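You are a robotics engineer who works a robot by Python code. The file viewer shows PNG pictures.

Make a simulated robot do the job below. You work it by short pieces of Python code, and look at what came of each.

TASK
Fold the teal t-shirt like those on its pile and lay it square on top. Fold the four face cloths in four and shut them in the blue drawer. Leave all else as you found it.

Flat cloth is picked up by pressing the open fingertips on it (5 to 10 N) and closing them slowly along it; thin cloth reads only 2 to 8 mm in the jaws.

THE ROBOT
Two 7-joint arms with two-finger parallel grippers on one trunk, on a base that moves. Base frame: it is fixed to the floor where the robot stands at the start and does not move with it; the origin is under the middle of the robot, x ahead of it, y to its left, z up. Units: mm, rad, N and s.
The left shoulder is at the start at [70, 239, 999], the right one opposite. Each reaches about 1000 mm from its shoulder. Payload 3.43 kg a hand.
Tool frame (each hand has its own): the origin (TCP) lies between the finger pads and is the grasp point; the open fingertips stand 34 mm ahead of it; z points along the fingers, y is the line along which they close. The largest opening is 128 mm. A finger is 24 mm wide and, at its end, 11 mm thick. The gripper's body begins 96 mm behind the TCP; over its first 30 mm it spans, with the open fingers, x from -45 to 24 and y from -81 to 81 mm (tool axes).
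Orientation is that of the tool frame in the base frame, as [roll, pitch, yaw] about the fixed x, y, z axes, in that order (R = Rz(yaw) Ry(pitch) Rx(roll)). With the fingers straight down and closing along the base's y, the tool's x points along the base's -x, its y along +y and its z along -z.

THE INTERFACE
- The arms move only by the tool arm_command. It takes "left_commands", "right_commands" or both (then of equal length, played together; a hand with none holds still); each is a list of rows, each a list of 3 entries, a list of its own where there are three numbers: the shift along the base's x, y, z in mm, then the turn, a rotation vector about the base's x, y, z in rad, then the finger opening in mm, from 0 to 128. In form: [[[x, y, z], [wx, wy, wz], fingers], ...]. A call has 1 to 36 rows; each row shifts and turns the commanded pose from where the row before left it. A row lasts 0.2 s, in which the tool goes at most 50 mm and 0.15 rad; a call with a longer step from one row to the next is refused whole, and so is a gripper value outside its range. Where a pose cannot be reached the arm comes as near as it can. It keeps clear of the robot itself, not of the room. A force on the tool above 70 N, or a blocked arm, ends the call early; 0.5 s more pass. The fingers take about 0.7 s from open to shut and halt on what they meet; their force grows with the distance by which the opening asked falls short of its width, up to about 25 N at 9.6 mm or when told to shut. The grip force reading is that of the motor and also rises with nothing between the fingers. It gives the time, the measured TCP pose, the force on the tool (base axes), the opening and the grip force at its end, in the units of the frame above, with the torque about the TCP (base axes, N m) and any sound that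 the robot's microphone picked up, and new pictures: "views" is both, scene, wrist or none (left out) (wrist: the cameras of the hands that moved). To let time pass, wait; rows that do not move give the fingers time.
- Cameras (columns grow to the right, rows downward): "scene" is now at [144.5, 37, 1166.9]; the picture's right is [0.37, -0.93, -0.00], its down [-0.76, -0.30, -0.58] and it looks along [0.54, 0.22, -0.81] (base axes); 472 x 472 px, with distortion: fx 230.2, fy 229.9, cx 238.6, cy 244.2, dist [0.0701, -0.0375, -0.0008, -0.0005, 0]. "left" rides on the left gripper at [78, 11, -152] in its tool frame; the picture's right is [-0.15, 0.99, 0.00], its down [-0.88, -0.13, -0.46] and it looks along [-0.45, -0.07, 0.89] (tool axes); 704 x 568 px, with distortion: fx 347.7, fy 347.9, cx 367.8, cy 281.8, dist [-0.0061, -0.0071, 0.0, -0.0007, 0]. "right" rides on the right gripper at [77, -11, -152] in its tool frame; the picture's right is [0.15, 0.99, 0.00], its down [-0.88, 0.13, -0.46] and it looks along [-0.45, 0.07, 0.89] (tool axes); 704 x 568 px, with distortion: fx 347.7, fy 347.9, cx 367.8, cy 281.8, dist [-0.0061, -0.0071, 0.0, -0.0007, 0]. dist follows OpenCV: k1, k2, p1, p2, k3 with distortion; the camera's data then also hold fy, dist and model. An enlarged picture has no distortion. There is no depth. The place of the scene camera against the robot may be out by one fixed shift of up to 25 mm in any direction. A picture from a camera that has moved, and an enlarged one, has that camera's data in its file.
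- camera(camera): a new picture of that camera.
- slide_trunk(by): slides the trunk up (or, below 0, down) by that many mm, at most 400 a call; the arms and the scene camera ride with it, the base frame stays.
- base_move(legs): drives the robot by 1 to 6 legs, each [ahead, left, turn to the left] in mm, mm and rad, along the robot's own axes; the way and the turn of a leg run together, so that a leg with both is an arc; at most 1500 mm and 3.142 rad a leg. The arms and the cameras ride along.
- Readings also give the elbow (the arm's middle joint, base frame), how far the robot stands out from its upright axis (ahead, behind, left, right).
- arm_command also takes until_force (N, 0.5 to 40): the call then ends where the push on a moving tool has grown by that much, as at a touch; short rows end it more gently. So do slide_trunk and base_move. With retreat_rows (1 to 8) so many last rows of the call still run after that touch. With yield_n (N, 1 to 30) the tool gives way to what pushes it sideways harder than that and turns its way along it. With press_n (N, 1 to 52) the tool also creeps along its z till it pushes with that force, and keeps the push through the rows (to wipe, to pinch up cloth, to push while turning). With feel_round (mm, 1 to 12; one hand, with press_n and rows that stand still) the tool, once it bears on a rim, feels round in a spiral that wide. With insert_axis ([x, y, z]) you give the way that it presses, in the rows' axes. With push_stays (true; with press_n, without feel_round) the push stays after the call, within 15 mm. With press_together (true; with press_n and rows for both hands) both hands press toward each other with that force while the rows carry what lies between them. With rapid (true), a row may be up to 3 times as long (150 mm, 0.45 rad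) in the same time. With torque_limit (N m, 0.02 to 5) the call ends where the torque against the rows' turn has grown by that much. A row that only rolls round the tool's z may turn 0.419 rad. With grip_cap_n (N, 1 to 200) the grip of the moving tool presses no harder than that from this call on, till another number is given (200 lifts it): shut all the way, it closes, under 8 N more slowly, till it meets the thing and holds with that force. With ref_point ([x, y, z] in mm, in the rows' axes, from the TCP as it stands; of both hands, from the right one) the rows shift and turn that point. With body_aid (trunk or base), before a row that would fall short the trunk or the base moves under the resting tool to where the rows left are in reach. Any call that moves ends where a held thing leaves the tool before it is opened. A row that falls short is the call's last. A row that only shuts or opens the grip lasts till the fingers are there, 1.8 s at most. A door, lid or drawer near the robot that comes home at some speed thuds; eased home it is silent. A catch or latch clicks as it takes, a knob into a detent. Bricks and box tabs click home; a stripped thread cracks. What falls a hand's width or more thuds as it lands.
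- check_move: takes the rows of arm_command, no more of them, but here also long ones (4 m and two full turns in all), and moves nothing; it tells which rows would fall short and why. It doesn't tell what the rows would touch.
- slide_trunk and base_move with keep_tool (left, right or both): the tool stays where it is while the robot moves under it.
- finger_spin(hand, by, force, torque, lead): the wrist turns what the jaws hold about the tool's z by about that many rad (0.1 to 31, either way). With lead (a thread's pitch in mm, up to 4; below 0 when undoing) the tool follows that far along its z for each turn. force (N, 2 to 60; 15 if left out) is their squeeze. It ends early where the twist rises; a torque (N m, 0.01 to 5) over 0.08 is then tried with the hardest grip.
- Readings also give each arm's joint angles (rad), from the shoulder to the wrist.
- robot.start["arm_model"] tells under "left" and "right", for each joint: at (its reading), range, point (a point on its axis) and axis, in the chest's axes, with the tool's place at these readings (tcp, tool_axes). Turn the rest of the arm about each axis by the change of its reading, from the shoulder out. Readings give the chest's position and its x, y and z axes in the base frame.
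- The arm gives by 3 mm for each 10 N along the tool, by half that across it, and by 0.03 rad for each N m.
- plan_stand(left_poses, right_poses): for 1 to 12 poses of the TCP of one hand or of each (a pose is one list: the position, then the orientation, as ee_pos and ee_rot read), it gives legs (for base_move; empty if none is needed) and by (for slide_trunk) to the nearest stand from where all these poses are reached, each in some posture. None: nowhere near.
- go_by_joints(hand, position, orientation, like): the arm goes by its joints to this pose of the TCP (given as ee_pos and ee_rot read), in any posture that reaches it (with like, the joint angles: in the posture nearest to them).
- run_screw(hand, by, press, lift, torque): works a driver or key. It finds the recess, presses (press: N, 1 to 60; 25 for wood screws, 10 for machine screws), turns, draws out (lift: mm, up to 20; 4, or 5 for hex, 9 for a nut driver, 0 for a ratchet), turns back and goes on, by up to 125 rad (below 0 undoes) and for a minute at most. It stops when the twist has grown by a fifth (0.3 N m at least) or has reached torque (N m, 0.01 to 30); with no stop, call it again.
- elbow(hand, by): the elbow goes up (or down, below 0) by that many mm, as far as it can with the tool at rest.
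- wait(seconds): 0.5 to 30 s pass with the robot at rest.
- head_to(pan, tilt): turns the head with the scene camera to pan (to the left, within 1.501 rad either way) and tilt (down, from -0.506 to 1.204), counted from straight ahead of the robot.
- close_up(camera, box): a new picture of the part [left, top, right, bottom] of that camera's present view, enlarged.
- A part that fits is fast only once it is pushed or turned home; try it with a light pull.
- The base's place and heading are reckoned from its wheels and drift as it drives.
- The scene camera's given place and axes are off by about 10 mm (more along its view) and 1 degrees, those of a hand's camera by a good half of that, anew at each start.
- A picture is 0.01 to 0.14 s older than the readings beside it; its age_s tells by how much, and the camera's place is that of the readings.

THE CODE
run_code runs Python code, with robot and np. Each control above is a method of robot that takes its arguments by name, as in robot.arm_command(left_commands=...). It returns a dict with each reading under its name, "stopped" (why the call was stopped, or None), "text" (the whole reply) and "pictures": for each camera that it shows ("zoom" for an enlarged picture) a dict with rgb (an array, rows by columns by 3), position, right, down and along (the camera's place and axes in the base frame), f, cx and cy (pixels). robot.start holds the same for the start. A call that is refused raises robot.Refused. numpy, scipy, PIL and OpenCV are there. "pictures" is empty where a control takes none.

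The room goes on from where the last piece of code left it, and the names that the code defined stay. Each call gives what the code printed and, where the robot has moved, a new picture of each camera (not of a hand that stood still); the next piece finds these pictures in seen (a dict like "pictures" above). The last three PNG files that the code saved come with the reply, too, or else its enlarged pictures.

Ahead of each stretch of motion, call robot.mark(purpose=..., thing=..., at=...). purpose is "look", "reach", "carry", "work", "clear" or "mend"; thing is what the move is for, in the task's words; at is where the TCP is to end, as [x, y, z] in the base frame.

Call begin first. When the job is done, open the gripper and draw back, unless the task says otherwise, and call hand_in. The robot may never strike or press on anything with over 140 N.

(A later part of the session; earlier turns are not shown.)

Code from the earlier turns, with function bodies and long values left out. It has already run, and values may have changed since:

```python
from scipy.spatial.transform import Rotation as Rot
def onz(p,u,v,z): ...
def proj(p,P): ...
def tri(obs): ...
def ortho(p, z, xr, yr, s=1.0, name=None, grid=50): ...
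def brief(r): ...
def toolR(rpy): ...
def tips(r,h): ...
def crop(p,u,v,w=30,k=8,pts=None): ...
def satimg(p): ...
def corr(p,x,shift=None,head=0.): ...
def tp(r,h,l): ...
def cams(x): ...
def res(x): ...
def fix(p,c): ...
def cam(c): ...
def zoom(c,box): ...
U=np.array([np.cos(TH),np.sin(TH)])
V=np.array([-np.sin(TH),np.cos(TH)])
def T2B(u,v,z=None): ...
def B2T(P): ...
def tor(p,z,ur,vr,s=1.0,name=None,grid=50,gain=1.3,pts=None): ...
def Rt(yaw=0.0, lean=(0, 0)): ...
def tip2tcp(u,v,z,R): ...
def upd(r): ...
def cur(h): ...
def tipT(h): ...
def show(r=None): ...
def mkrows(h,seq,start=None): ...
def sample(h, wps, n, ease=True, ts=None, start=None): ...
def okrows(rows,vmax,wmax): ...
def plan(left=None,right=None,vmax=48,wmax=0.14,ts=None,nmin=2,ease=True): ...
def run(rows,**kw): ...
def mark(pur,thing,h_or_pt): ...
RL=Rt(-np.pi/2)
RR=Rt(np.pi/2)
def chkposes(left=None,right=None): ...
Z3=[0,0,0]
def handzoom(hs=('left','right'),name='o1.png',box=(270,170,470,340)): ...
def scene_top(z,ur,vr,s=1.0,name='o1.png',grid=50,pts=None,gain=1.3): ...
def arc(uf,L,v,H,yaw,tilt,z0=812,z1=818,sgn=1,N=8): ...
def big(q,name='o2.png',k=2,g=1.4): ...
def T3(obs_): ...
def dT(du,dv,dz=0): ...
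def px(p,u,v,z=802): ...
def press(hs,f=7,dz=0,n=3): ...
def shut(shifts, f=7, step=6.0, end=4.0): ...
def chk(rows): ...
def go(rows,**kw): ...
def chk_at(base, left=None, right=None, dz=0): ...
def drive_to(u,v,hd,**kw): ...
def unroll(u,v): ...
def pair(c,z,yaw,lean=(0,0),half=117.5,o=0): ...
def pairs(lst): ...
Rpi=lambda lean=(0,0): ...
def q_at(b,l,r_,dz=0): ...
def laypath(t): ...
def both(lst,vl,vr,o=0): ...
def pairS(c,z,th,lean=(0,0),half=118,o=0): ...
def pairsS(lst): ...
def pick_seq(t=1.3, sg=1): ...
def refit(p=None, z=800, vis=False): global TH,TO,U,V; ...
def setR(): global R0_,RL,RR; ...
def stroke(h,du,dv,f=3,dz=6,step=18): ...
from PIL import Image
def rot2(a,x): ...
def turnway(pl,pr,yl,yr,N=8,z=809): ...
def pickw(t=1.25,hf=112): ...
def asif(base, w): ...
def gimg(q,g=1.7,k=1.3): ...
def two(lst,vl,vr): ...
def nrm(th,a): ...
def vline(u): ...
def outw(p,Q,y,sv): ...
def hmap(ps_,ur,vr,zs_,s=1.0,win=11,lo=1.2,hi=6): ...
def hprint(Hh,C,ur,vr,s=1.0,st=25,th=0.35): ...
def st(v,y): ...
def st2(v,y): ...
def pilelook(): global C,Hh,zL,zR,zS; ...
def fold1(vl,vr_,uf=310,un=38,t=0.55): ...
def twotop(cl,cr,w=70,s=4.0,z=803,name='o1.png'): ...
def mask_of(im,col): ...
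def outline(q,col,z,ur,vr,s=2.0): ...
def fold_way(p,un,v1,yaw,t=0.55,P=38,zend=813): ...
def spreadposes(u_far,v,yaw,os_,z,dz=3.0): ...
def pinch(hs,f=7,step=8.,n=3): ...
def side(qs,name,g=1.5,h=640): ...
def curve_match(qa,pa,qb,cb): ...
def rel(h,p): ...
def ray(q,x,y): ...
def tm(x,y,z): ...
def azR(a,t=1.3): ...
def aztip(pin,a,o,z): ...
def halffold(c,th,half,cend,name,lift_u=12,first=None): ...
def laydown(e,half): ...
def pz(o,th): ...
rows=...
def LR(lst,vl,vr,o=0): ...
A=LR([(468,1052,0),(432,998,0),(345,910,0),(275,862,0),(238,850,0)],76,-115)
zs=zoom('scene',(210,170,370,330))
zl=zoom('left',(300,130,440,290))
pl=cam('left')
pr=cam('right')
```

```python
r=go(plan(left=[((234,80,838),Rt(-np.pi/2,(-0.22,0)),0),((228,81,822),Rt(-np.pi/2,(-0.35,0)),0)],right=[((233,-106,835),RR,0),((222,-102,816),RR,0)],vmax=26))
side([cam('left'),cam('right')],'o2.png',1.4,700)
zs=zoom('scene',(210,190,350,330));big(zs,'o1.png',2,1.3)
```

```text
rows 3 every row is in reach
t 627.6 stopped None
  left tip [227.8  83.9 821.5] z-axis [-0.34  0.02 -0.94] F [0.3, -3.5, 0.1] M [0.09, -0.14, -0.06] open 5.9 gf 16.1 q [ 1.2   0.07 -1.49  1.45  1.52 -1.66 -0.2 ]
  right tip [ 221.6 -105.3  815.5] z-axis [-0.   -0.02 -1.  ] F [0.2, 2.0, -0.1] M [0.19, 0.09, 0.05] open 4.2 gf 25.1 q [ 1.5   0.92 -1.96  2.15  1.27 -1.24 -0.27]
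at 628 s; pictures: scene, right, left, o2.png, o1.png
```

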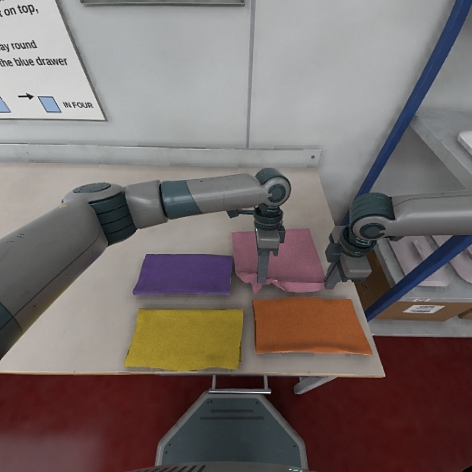

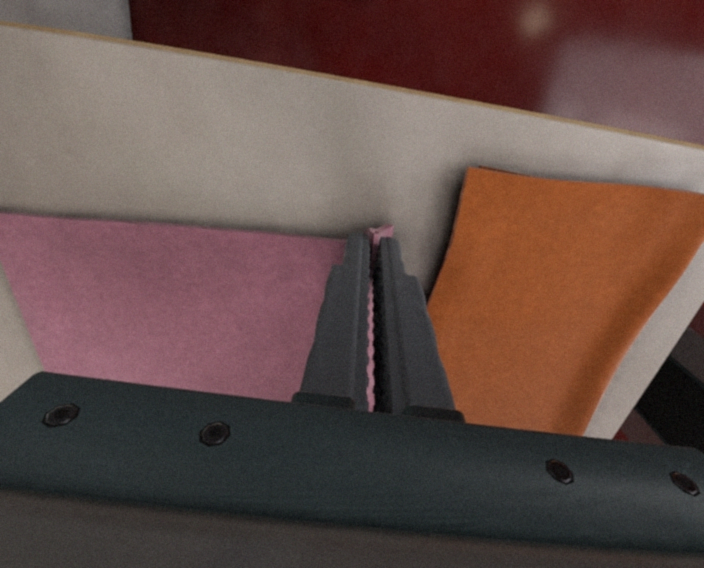

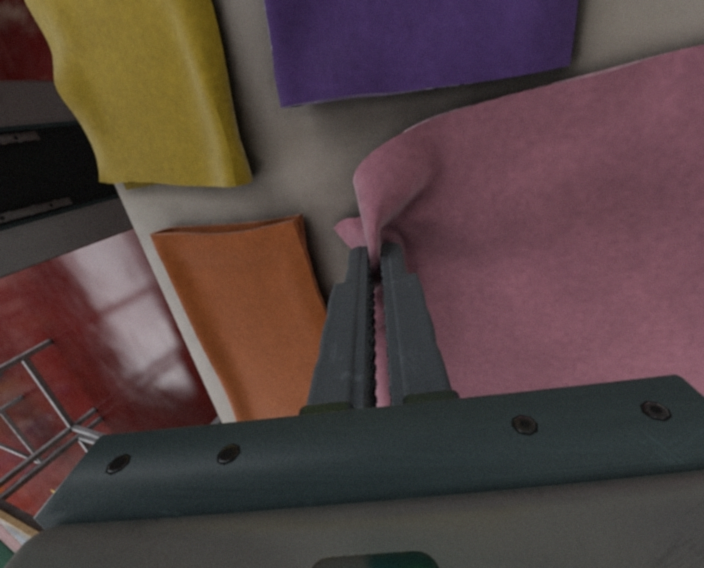

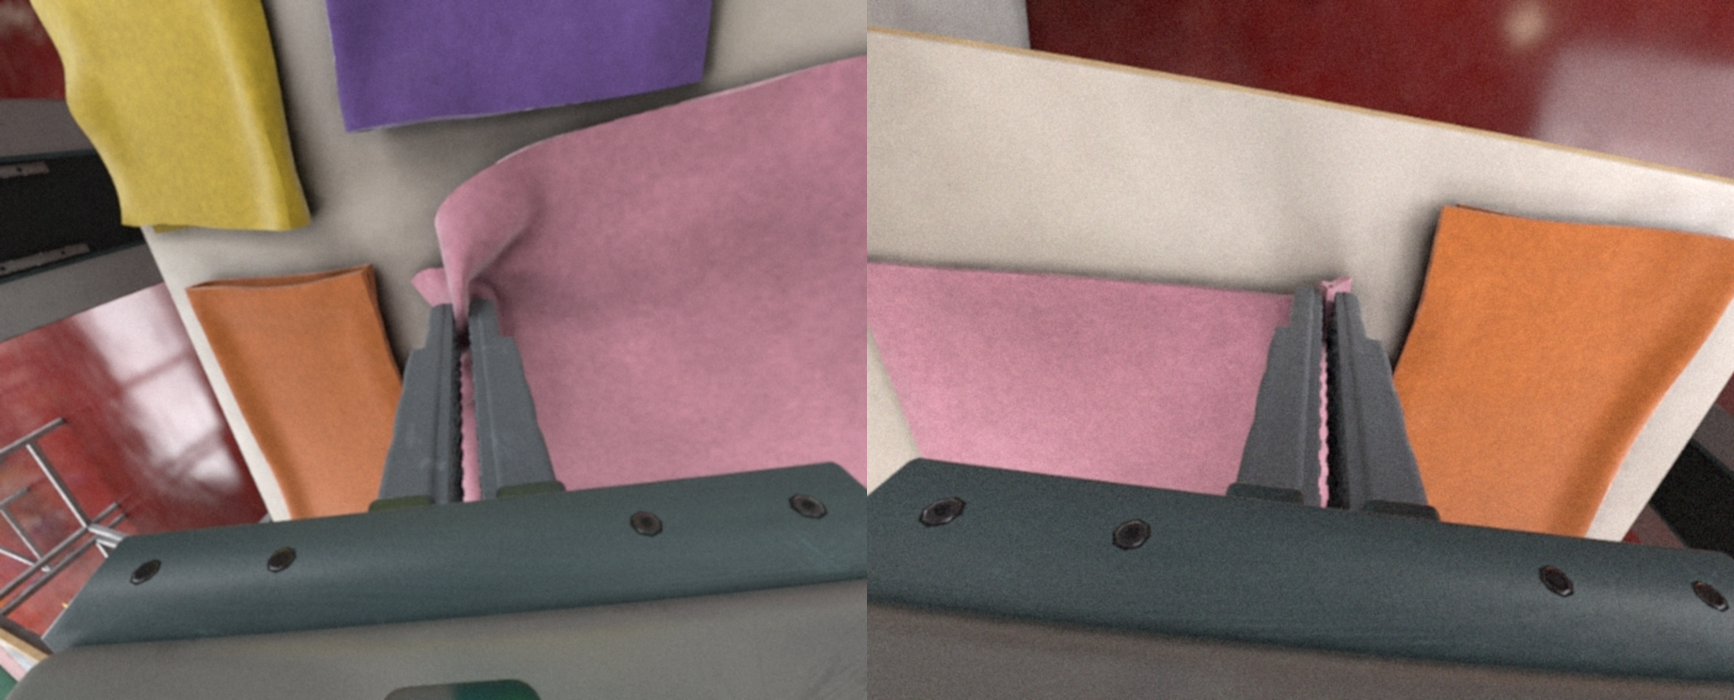

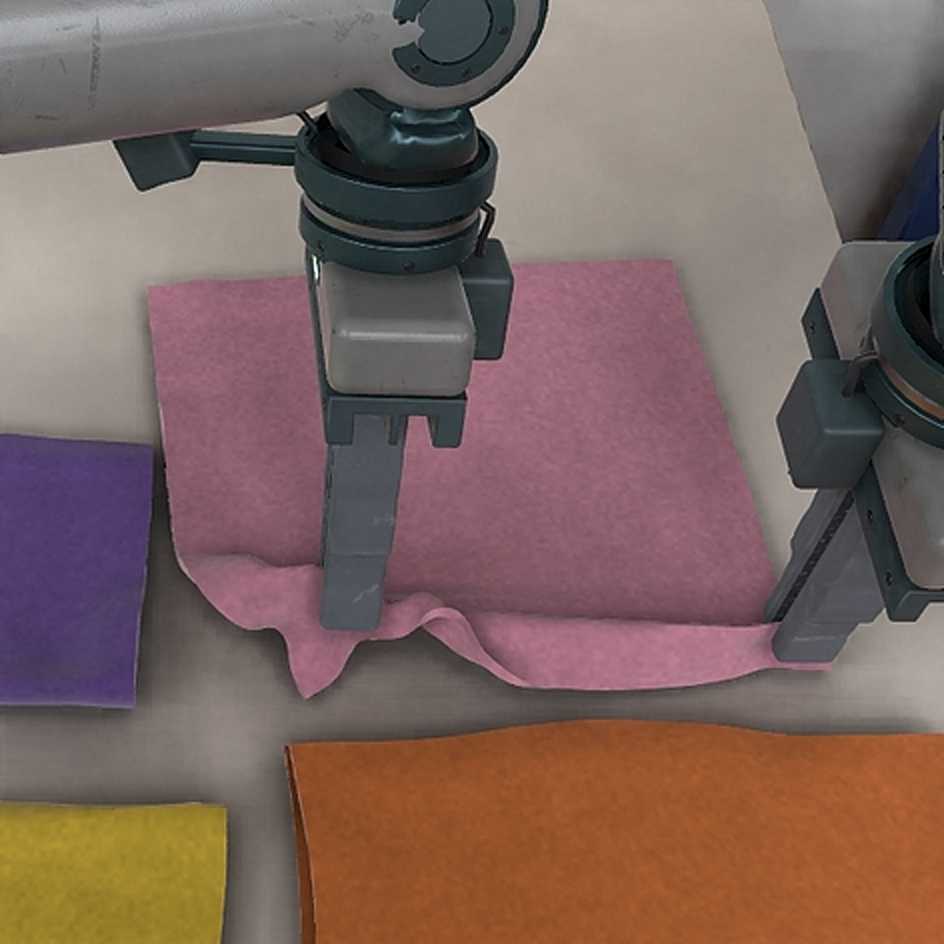

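```python
mark('clear','pink face cloth',(222,86,850))
r=go({'left':[[dT(-3,2,0),Z3,16],[dT(-5,4,0),Z3,30],[dT(-2,2,8),Z3,40],[dT(3,0,25),Z3,40]],'right':[[dT(-4,0,0),Z3,16],[dT(-6,0,0),Z3,30],[dT(-2,0,8),Z3,40],[dT(3,0,25),Z3,40]]})
if not r['stopped']:
    mark('reach','pink face cloth: middle line',(285,140,865))
    r=go(plan(**pairsS([((296,24),868,0.09,(0,0),118,40)]),vmax=40))
side([cam('left'),cam('right')],'o2.png',1.4,700)
q=scene_top(803,(130,480),(-180,220),2.4,'o1.png',25)
```

```text
rows 4 every row is in reach
t 629.4 stopped None
  left tip [220.7  92.2 853.7] z-axis [-0.34  0.02 -0.94] F [-0.5, -1.0, -0.6] M [0.16, -0.07, -0.09] open 39.9 gf 0.0 q [ 1.24  0.09 -1.48  1.53  1.58 -1.68 -0.14]
  right tip [ 213.  -105.7  848.1] z-axis [ 0.01 -0.01 -1.  ] F [0.1, 0.0, -0.3] M [-0.02, 0.0, -0.02] open 39.9 gf 0.0 q [ 1.57  0.94 -1.96  2.21  1.32 -1.27 -0.25]
rows 4 every row is in reach
t 630.7 stopped None
  left tip [285.6 141.6 868.2] z-axis [-0.01 -0.   -1.  ] F [-0.5, -0.4, -0.1] M [0.05, -0.1, -0.02] open 39.9 gf 0.1 q [ 1.31  0.24 -1.51  1.75  1.32 -1.61  0.01]
  right tip [306.3 -93.6 868. ] z-axis [-0.01 -0.   -1.  ] F [-0.2, -0.6, -0.1] M [0.08, -0.07, -0.01] open 39.9 gf 0.0 q [ 1.61  0.82 -1.91  1.92  1.48 -1.27 -0.55]
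at 631 s; pictures: scene, right, left, o2.png, o1.png
```

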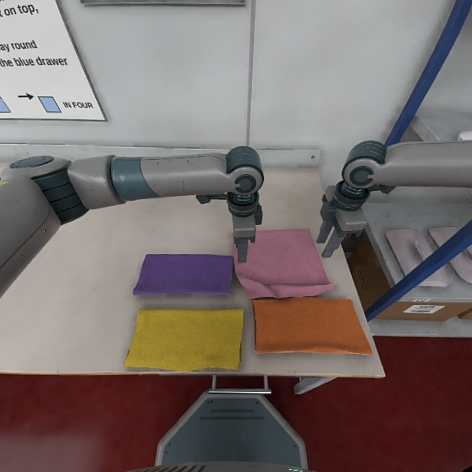

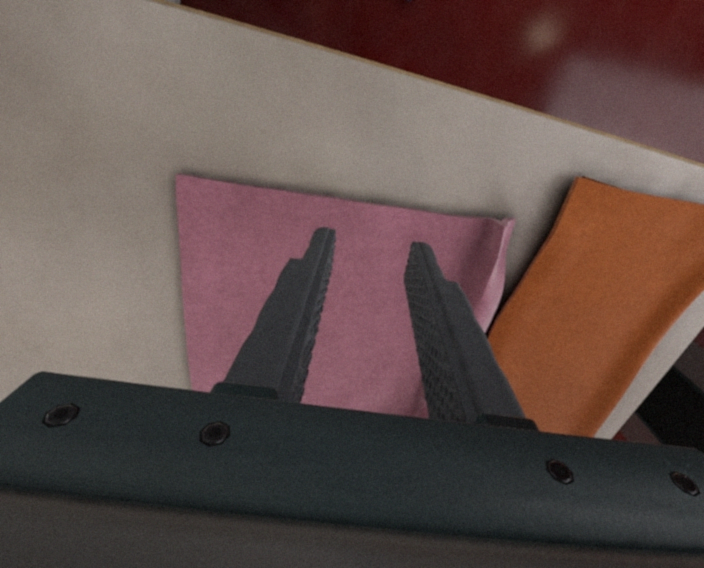

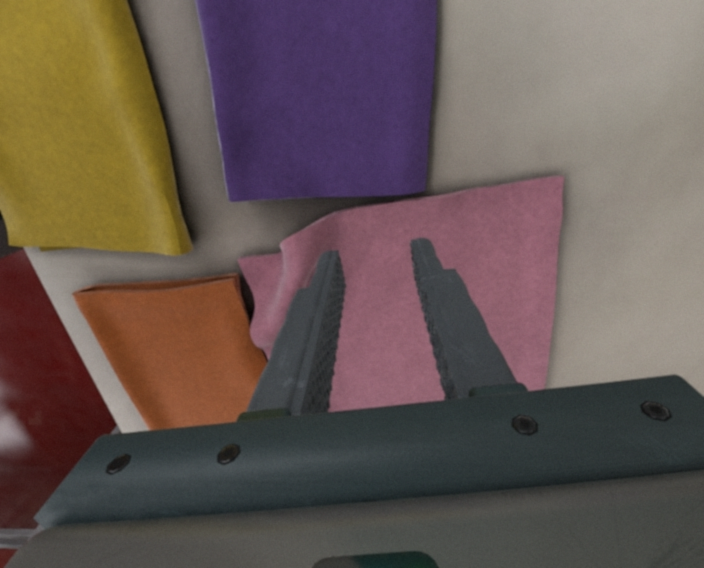

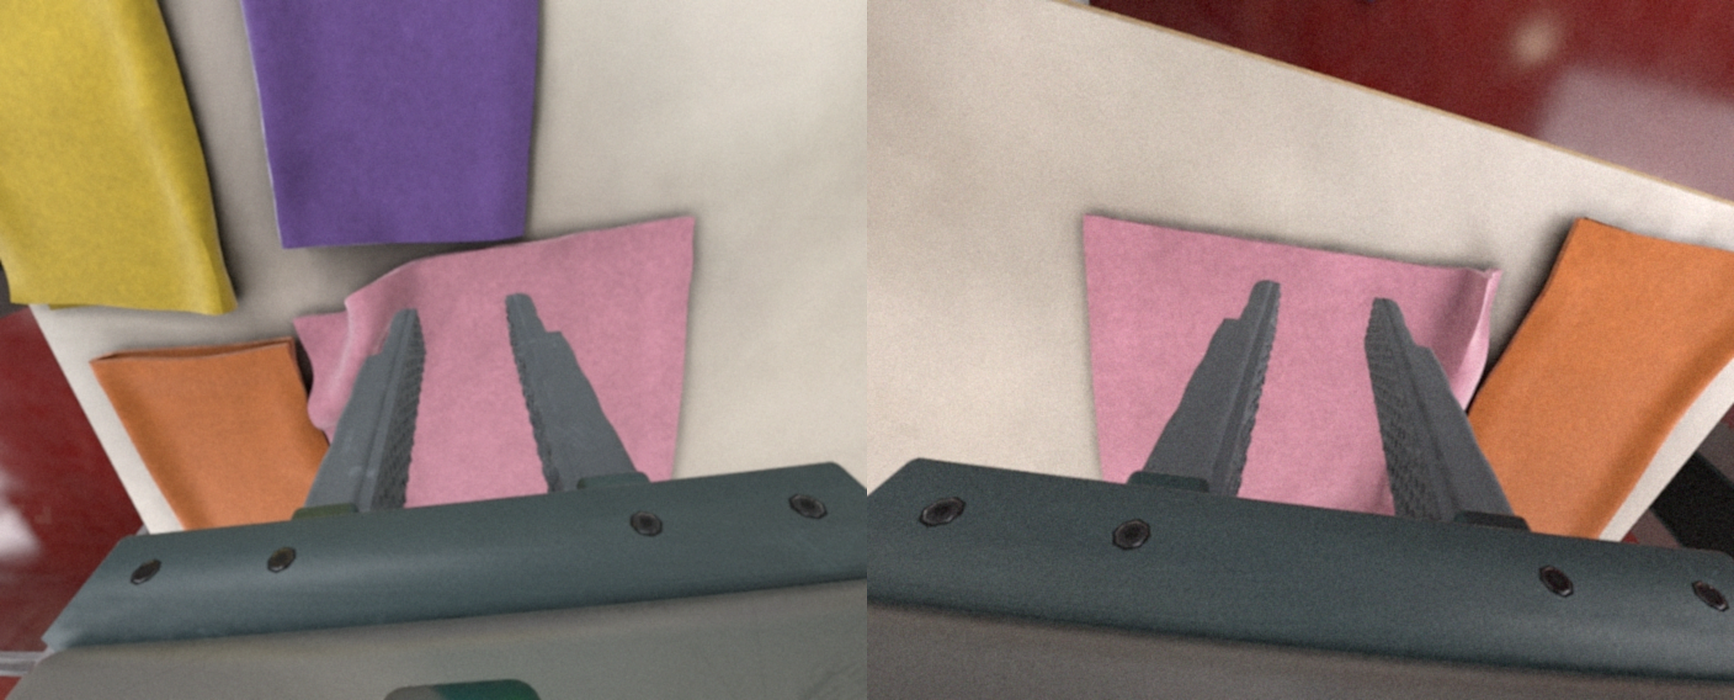

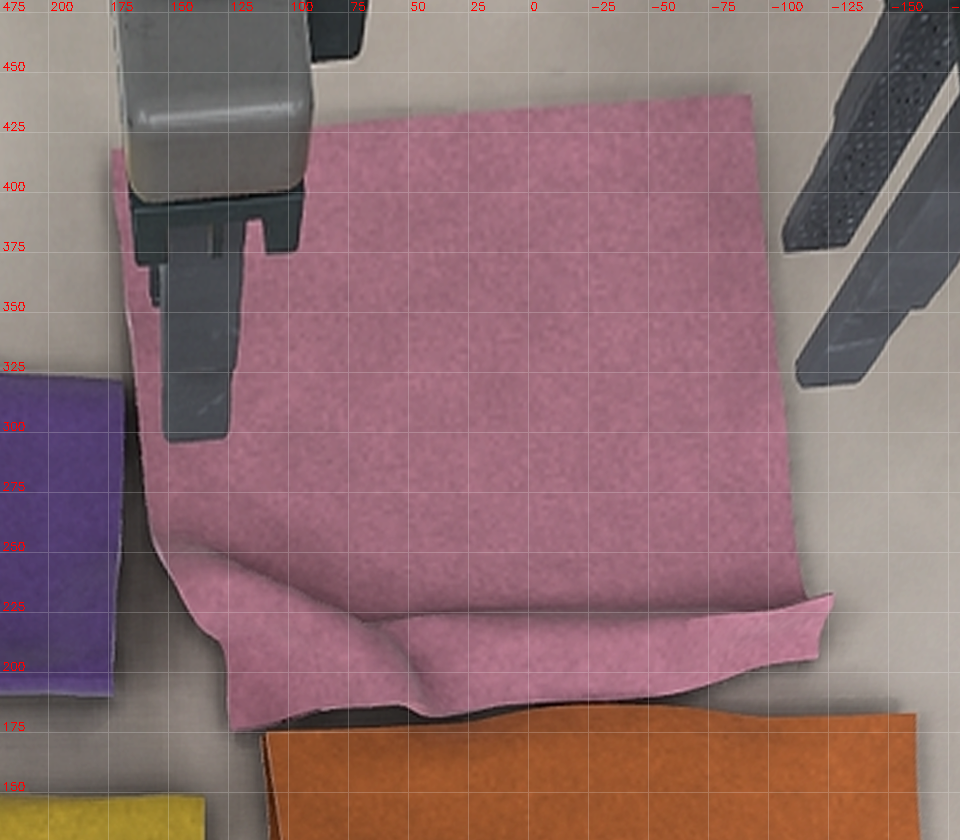

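```python
pl=cam('left');pr=cam('right')
Aa=px(pl,564,177,803);Bb=px(pr,177,174,803);print(Aa,Bb)
m=(Aa[:2]+Bb[:2])/2;d=Aa[:2]-Bb[:2];th=np.arctan2(-d[0],d[1]);L=np.linalg.norm(d);c=m-133.5*np.array([np.cos(th),np.sin(th)]);print(L,th,c)
A=pairsS([(c,835,th,(0,0),118,40),(c,807,th,(0,0),118,40)])
mark('reach','pink face cloth: middle line',A['left'][-1][0])
r=go(plan(**A,vmax=25))
r=pinch(['left','right'])
handzoom(name='o2.png',box=(250,150,480,340))
```

```text
[418.  171.4 803. ] [439.8 -93.9 803. ]
266.1941584633292 0.08198693028592942 [295.848  27.817]
rows 3 every row is in reach
t 631.9 stopped None
  left tip [285.8 145.5 806.8] z-axis [ 0.  0. -1.] F [-0.7, -0.3, 0.9] M [0.04, -0.13, -0.01] open 39.9 gf 0.0 q [ 1.22  0.24 -1.56  1.7   1.22 -1.54 -0.02]
  right tip [305.7 -89.4 807. ] z-axis [ 0.  0. -1.] F [-0.4, 0.2, 0.1] M [-0.05, -0.12, -0.04] open 39.9 gf 0.2 q [ 1.5   0.8  -1.93  1.87  1.39 -1.19 -0.52]
t 632.9 stopped None
  left tip [285.7 145.5 803.8] z-axis [ 0.01 -0.   -1.  ] F [0.2, 0.3, 5.8] M [-0.02, -0.09, -0.01] open 39.9 gf 0.0 q [ 1.22  0.24 -1.56  1.7   1.21 -1.54 -0.03]
  right tip [305.5 -89.5 804.1] z-axis [ 0.  0. -1.] F [-0.1, -1.4, 7.2] M [-0.03, 0.04, -0.02] open 39.9 gf 0.0 q [ 1.49  0.8  -1.93  1.87  1.38 -1.18 -0.52]
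t 635.9 stopped None
  left tip [285.8 145.3 803.5] z-axis [ 0. -0. -1.] F [-0.5, -0.1, 7.0] M [0.11, -0.11, -0.01] open 4.8 gf 15.8 q [ 1.22  0.24 -1.56  1.7   1.21 -1.53 -0.03]
  right tip [306.4 -89.2 804.2] z-axis [ 0.01  0.01 -1.  ] F [1.2, 0.7, 6.5] M [-0.05, -0.06, -0.02] open 4.2 gf 24.9 q [ 1.49  0.8  -1.93  1.87  1.37 -1.18 -0.52]
at 636 s; pictures: scene, right, left, o2.png
```

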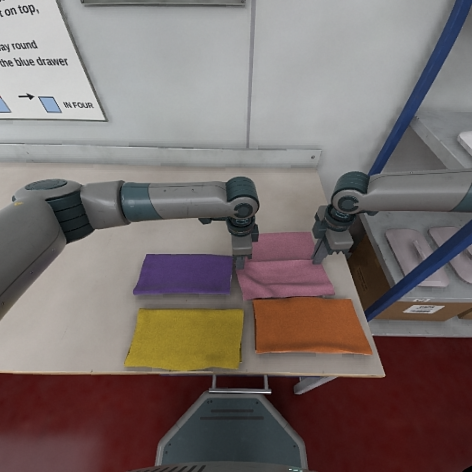

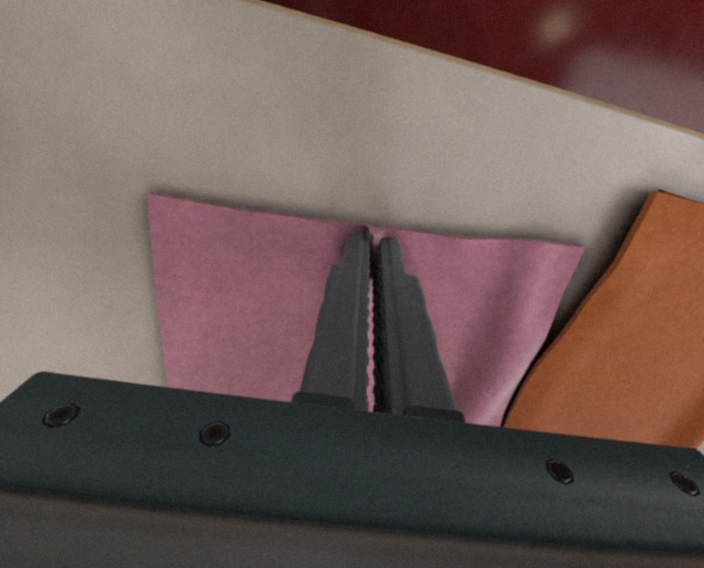

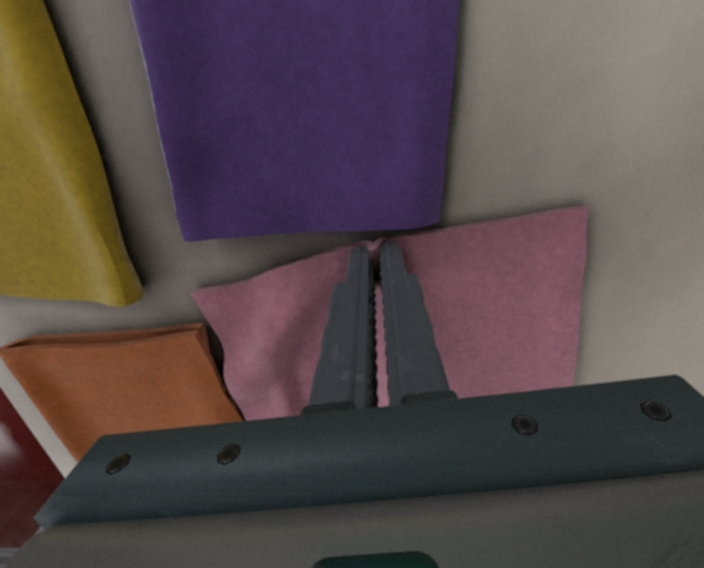

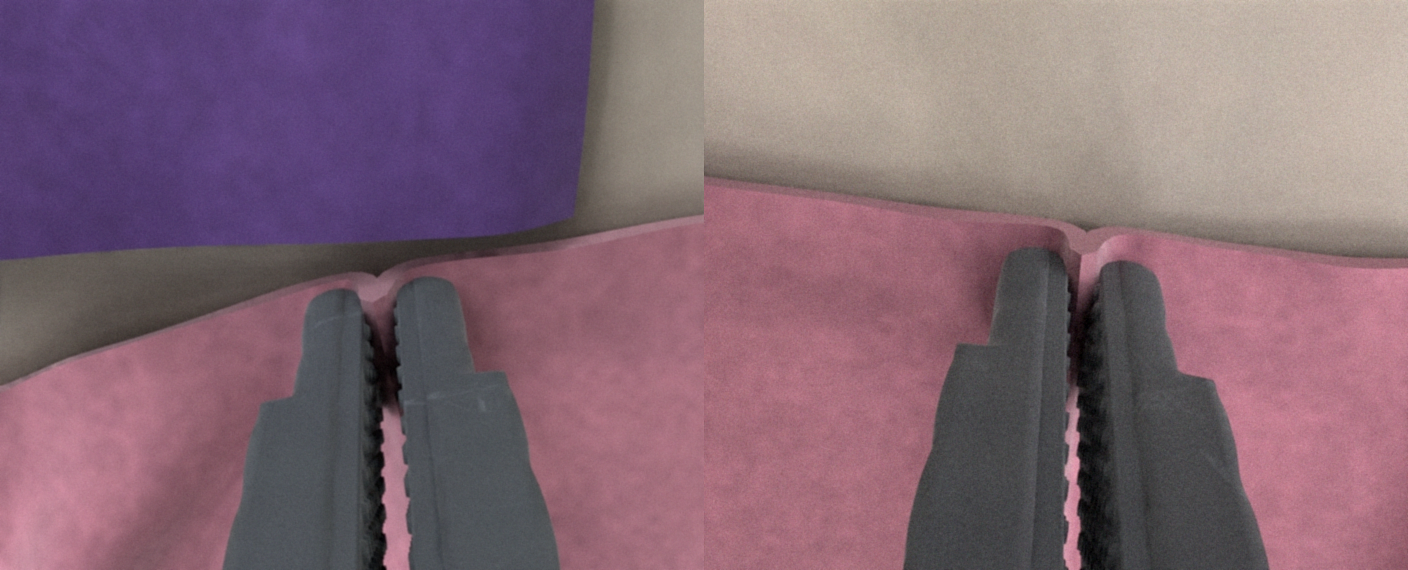

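```python
cend=np.array([214.,14.]);top=np.array([cend[0]+137,cend[1]])
mark('work','pink face cloth: fold in half',(cend[0],cend[1]+118,816))
r=go(plan(**pairsS([((c*0.8+top*0.2),860,th,(0,0),118,0),(top,938,0,(0,0),118,0)]),vmax=30))
side([cam('left'),cam('right')],'o2.png',1.4,700)
zs=zoom('scene',(200,130,380,310));big(zs,'o1.png',2,1.3)
```

```text
rows 6 every row is in reach
t 638.3 stopped None
  left tip [351.6 132.2 936.2] z-axis [ 0.  0. -1.] F [-0.4, -0.8, 0.0] M [0.09, -0.1, 0.03] open 4.6 gf 15.1 q [ 1.42  0.18 -1.44  1.54  1.41 -1.67 -0.24]
  right tip [ 350.3 -104.7  934.4] z-axis [-0.01 -0.   -1.  ] F [-0.2, 0.2, -0.5] M [0.01, -0.06, 0.05] open 4.2 gf 25.1 q [ 1.68  0.81 -1.83  1.8   1.6  -1.38 -0.58]
at 640 s; pictures: scene, right, left, o2.png, o1.png
```

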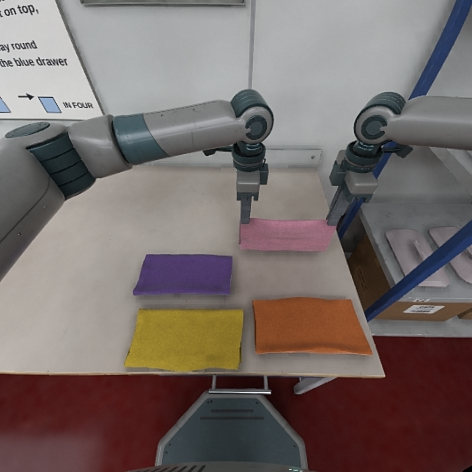

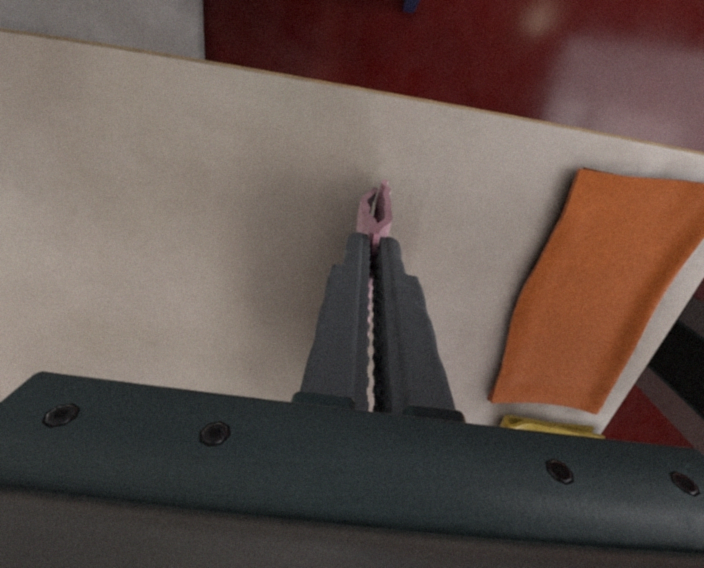

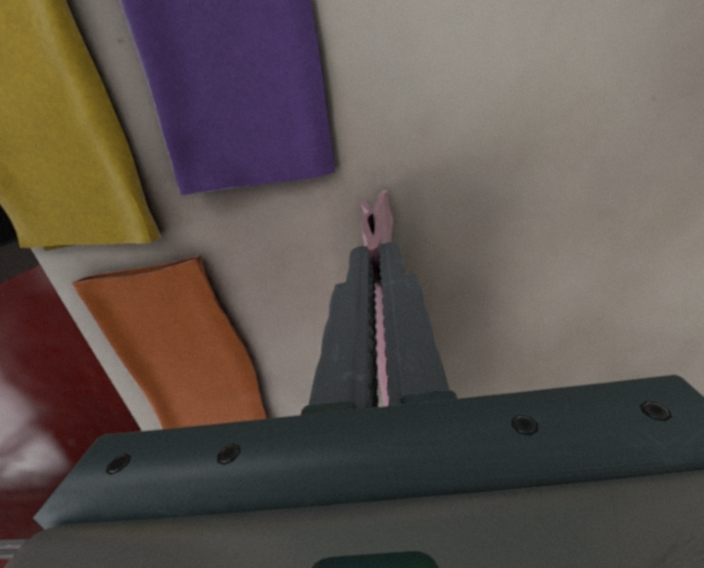

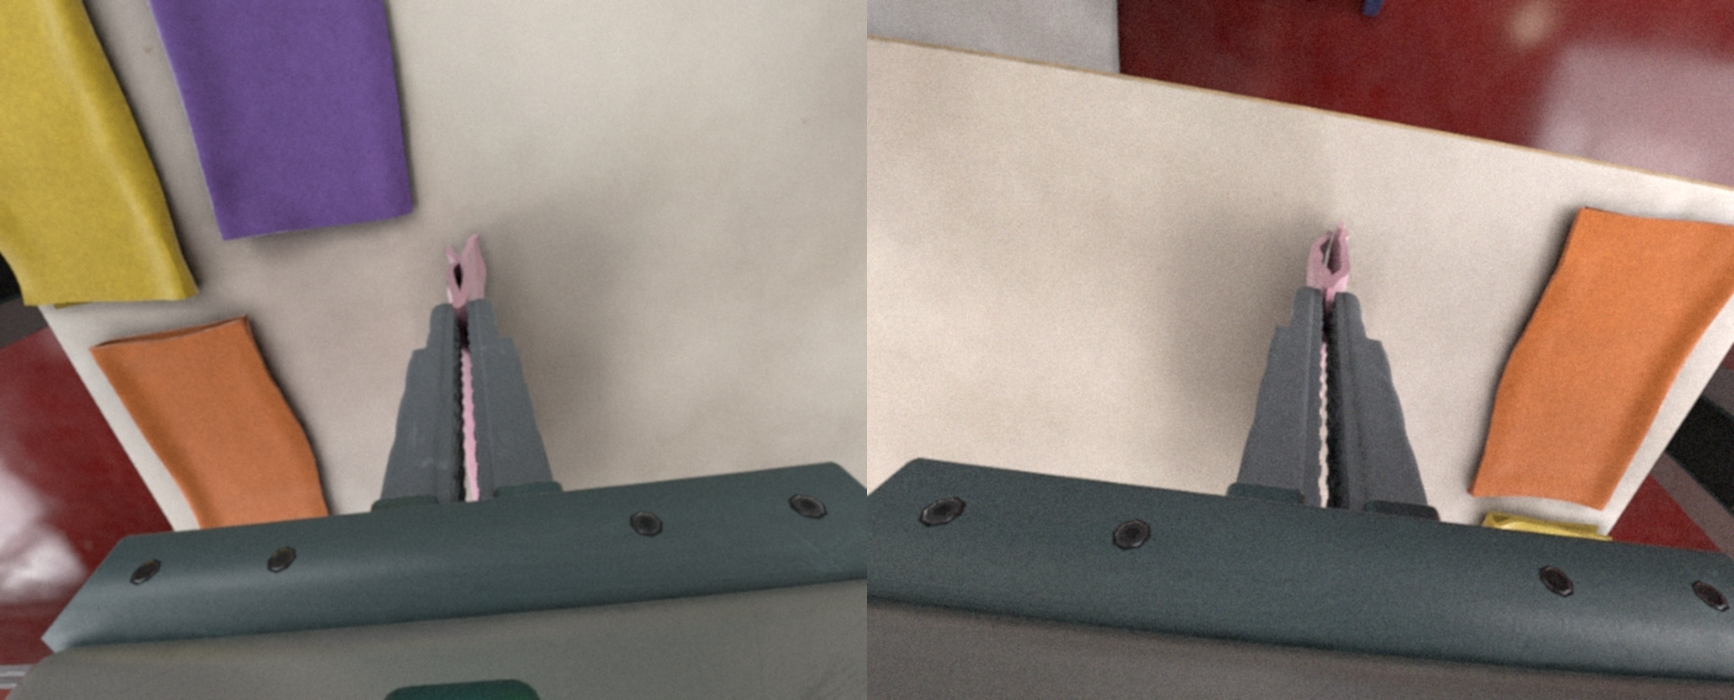

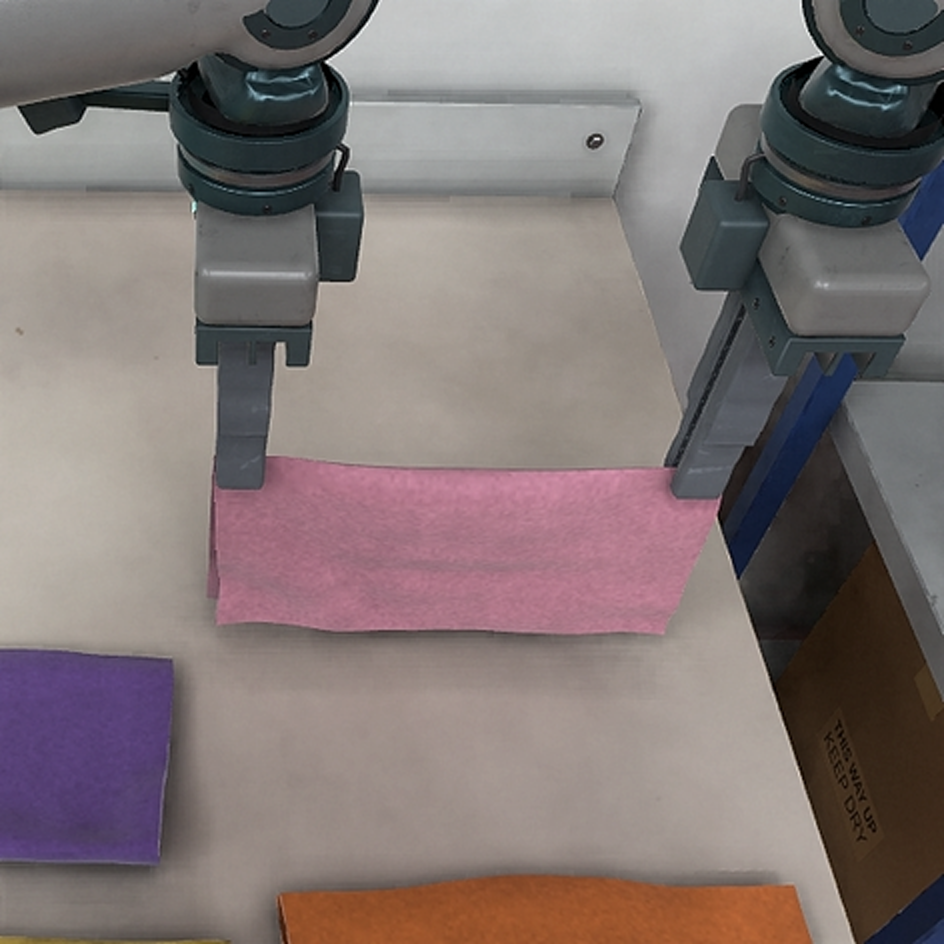

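```python
r=laydown(cend,118)
side([cam('left'),cam('right')],'o2.png',1.4,700)
q=scene_top(807,(130,420),(-180,220),2.4,'o1.png',25)
```

```text
rows 10 every row is in reach
t 642.6 stopped None
  left tip [214.1 131.7 815.6] z-axis [ 0.4  -0.   -0.91] F [0.1, 0.5, 1.2] M [-0.15, 0.16, -0.01] open 4.2 gf 25.3 q [ 1.2   0.18 -1.76  2.13  0.74 -1.72  0.39]
  right tip [ 214.5 -103.5  816.4] z-axis [ 0.41 -0.   -0.91] F [-0.7, 0.2, -1.1] M [-0.03, -0.11, -0.05] open 4.2 gf 24.9 q [ 1.36  1.01 -2.    2.44  0.57 -1.3   0.1 ]
rows 3 every row is in reach
t 643.9 stopped None
  left tip [212.6 132.1 836.6] z-axis [ 0.41  0.   -0.91] F [-0.7, 1.0, 0.8] M [-0.19, -0.04, -0.07] open 35.7 gf 0.1 q [ 1.22  0.18 -1.73  2.17  0.77 -1.76  0.4 ]
  right tip [ 213.2 -103.3  836.5] z-axis [ 0.41  0.   -0.91] F [-0.7, 0.5, -1.0] M [-0.09, -0.14, -0.08] open 36.1 gf 0.0 q [ 1.4   1.02 -1.98  2.47  0.63 -1.32  0.09]
at 644 s; pictures: scene, right, left, o2.png, o1.png
```

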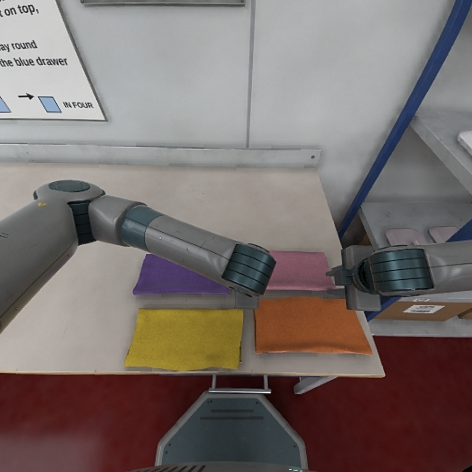

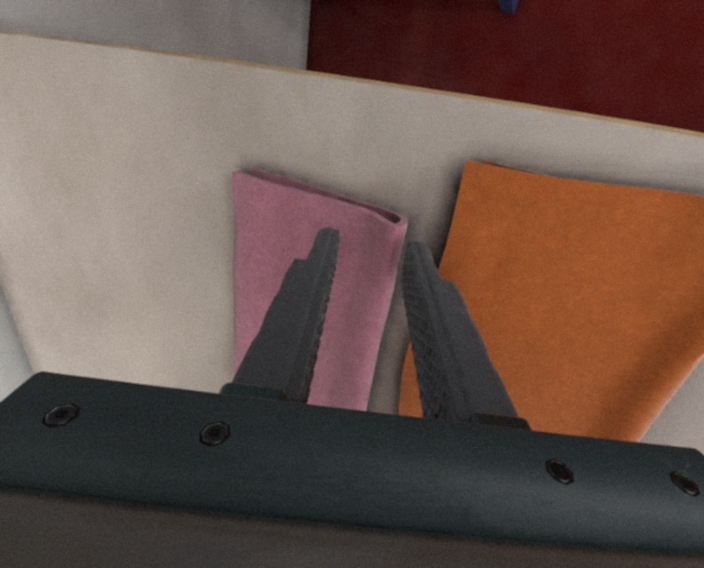

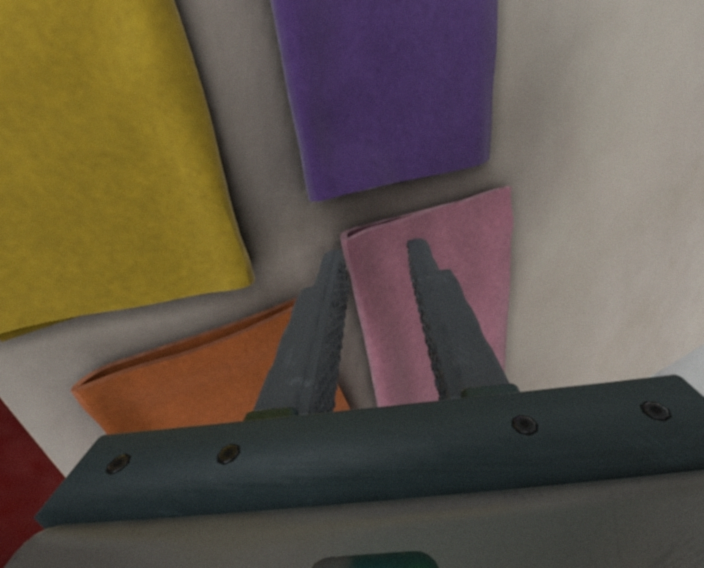

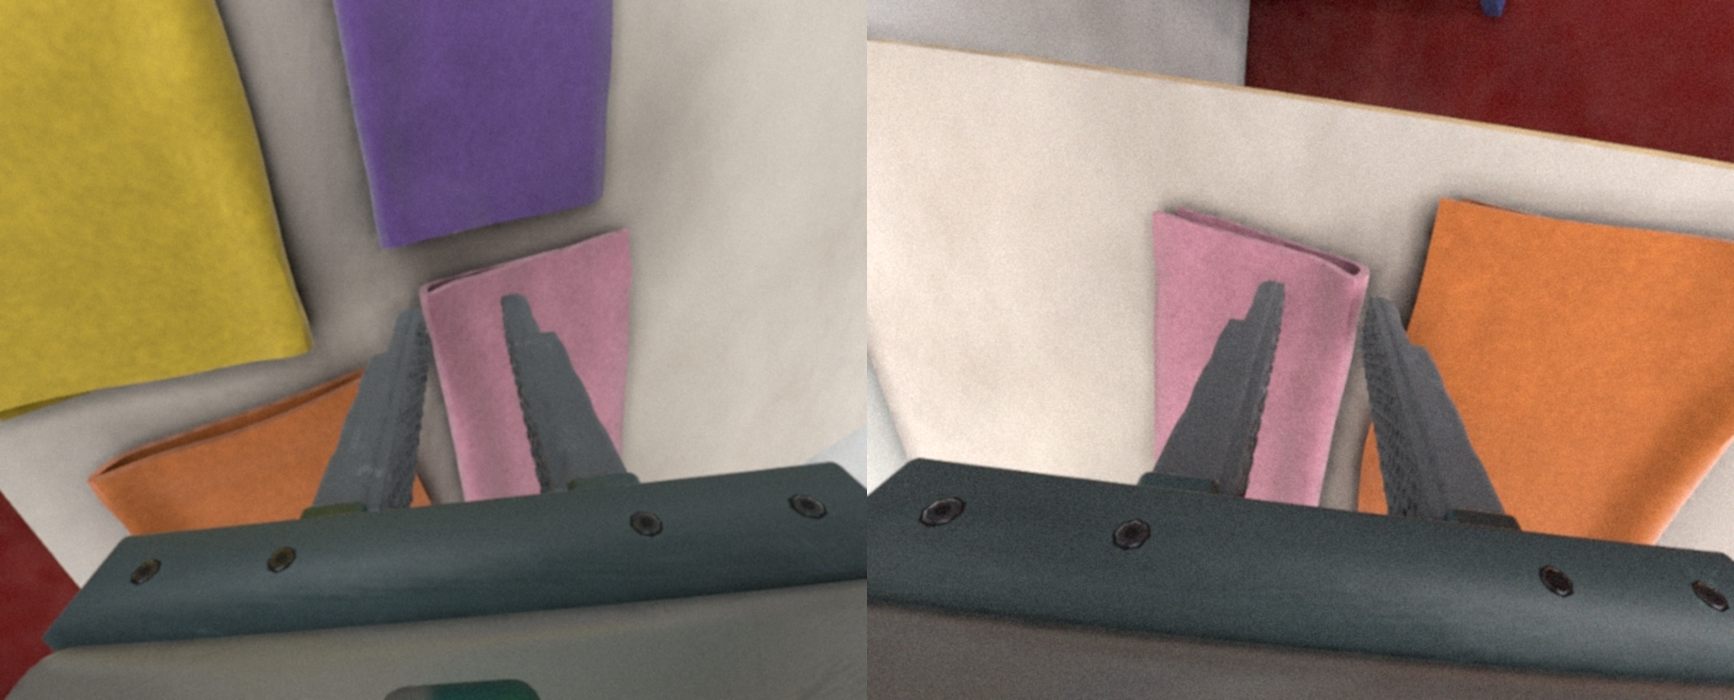

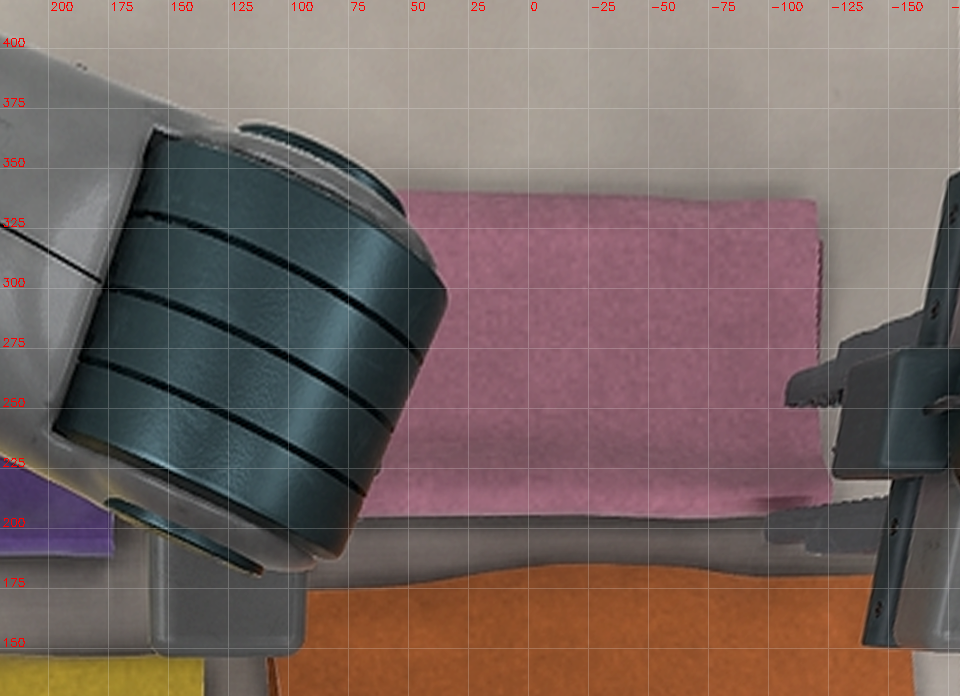

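```python
zl=zoom('left',(320,150,540,290));zr=zoom('right',(210,130,430,270))
side([zl,zr],'o1.png',1.5,620)
a=tor(zl,805,(190,360),(110,180),4.0,None,10,1.4);b=tor(zr,805,(190,360),(-150,-80),4.0,None,10,1.4)
Image.fromarray(np.hstack([a,b])).save('o2.png')
```

```text
at 644 s; pictures: o1.png, o2.png
```

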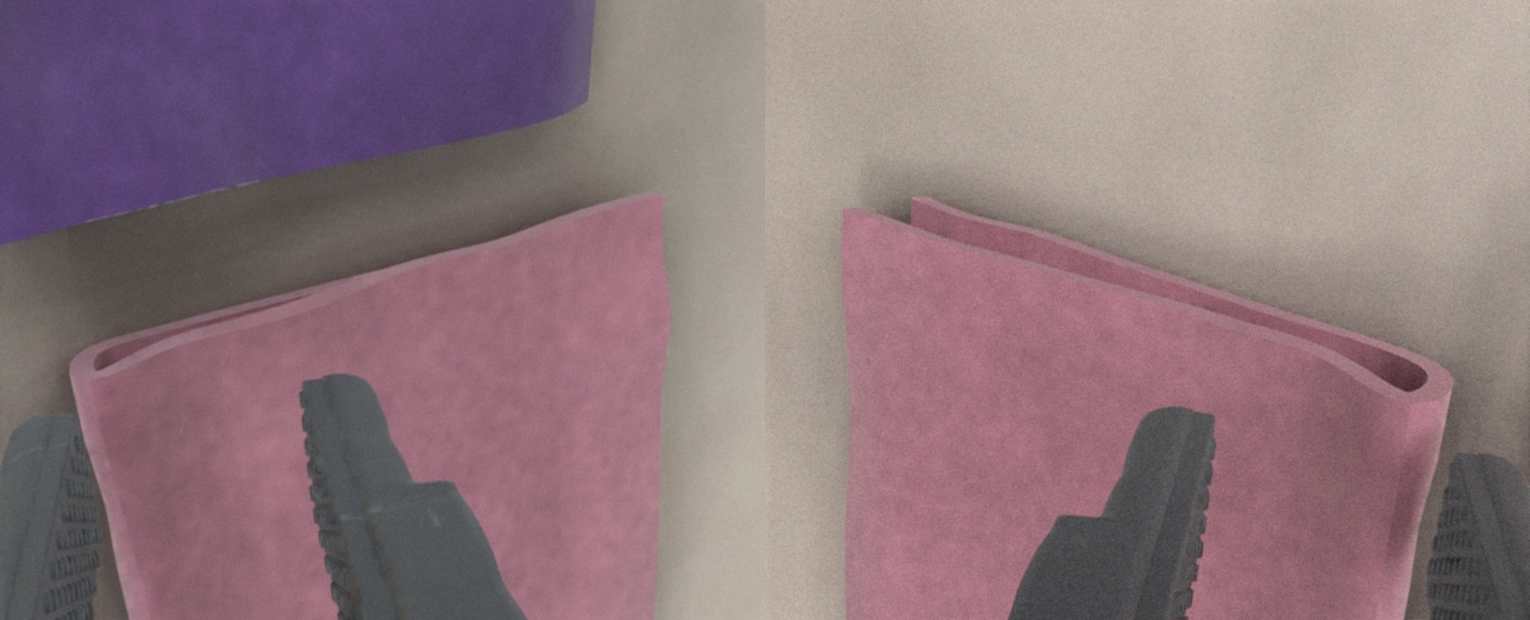

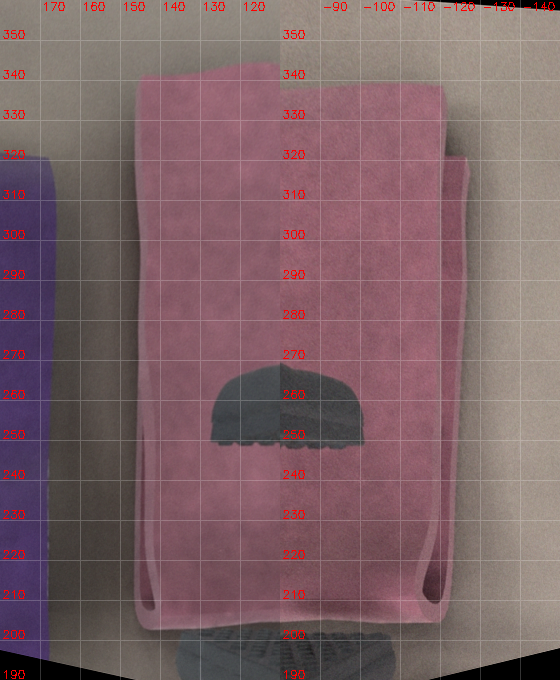

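```python
def Rh(h,t,phi):
    R=Rt(-np.pi/2 if h=='left' else np.pi/2,(t,0))
    return R@Rot.from_euler('y',-phi).as_matrix()   # wrist swings to the camera's side
def inT(R): return np.array([R[:2].T@U,R[:2].T@V,R[2]]).round(2)
print(inT(Rh('right',0.9,0.4)));print(inT(Rh('left',0.9,0.4)))
def hposes(h,t,phi,v=140,pull=250,o=34):
    R=Rh(h,t,phi);z=inT(R)[:,2];tip=np.array([-21.5,v,674])+18*z
    return [(tuple(tip-70*z),R,o),(tuple(tip),R,o)]+[(tuple(tip-[d,0,0]),R,o) for d in(pull/2,pull)]+[(tuple(tip-[pull,0,0]-45*z),R,o)]
park={'left':[((60,420,950),Rt(-0.5),36)],'right':[((60,-140,950),Rt(0.5),36)]}
for bu in(-500,-540,-580,-620):
    for h in('left','right'):
        for t,phi in((0.8,0),(0.8,0.35),(1.0,0),(1.0,0.35),(1.2,0.35)):
            w=hposes(h,t,phi);o='left' if h=='right' else 'right'
            kw={h:w,o:park[o]*len(w)}
            print(bu,h,t,phi,q_at((bu,165,0.),kw['left'],kw['right'],0))
```

```text
[[ 0.31 -0.62  0.72]
 [-0.92  0.    0.39]
 [-0.24 -0.78 -0.57]]
[[ 0.31  0.62  0.72]
 [ 0.92  0.   -0.39]
 [-0.24  0.78 -0.57]]
-500 left 0.8 0 (True, [])
-500 left 0.8 0.35 (True, [])
-500 left 1.0 0 (False, [('left', '5', "the arm would meet the robot's body", '10.0')])
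-500 left 1.0 0.35 (True, [])
-500 left 1.2 0.35 (False, [('left', '5', "the arm would meet the robot's body", '21.0')])
-500 right 0.8 0 (True, [])
-500 right 0.8 0.35 (True, [])
-500 right 1.0 0 (False, [('right', '5', "the arm would meet the robot's body", '11.0')])
-500 right 1.0 0.35 (True, [])
-500 right 1.2 0.35 (False, [('right', '5', "the arm would meet the robot's body", '23.0')])
-540 left 0.8 0 (True, [])
-540 left 0.8 0.35 (True, [])
-540 left 1.0 0 (True, [])
-540 left 1.0 0.35 (True, [])
-540 left 1.2 0.35 (True, [])
-540 right 0.8 0 (True, [])
-540 right 0.8 0.35 (True, [])
-540 right 1.0 0 (True, [])
-540 right 1.0 0.35 (True, [])
-540 right 1.2 0.35 (True, [])
-580 left 0.8 0 (True, [])
-580 left 0.8 0.35 (True, [])
-580 left 1.0 0 (True, [])
-580 left 1.0 0.35 (True, [])
-580 left 1.2 0.35 (True, [])
-580 right 0.8 0 (True, [])
-580 right 0.8 0.35 (True, [])
-580 right 1.0 0 (True, [])
-580 right 1.0 0.35 (True, [])
-580 right 1.2 0.35 (True, [])
-620 left 0.8 0 (True, [])
-620 left 0.8 0.35 (True, [])
-620 left 1.0 0 (True, [])
-620 left 1.0 0.35 (True, [])
-620 left 1.2 0.35 (True, [])
-620 right 0.8 0 (True, [])
-620 right 0.8 0.35 (True, [])
-620 right 1.0 0 (True, [])
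-620 right 1.0 0.35 (True, [])
-620 right 1.2 0.35 (True, [])
at 644 s; pictures: scene
```

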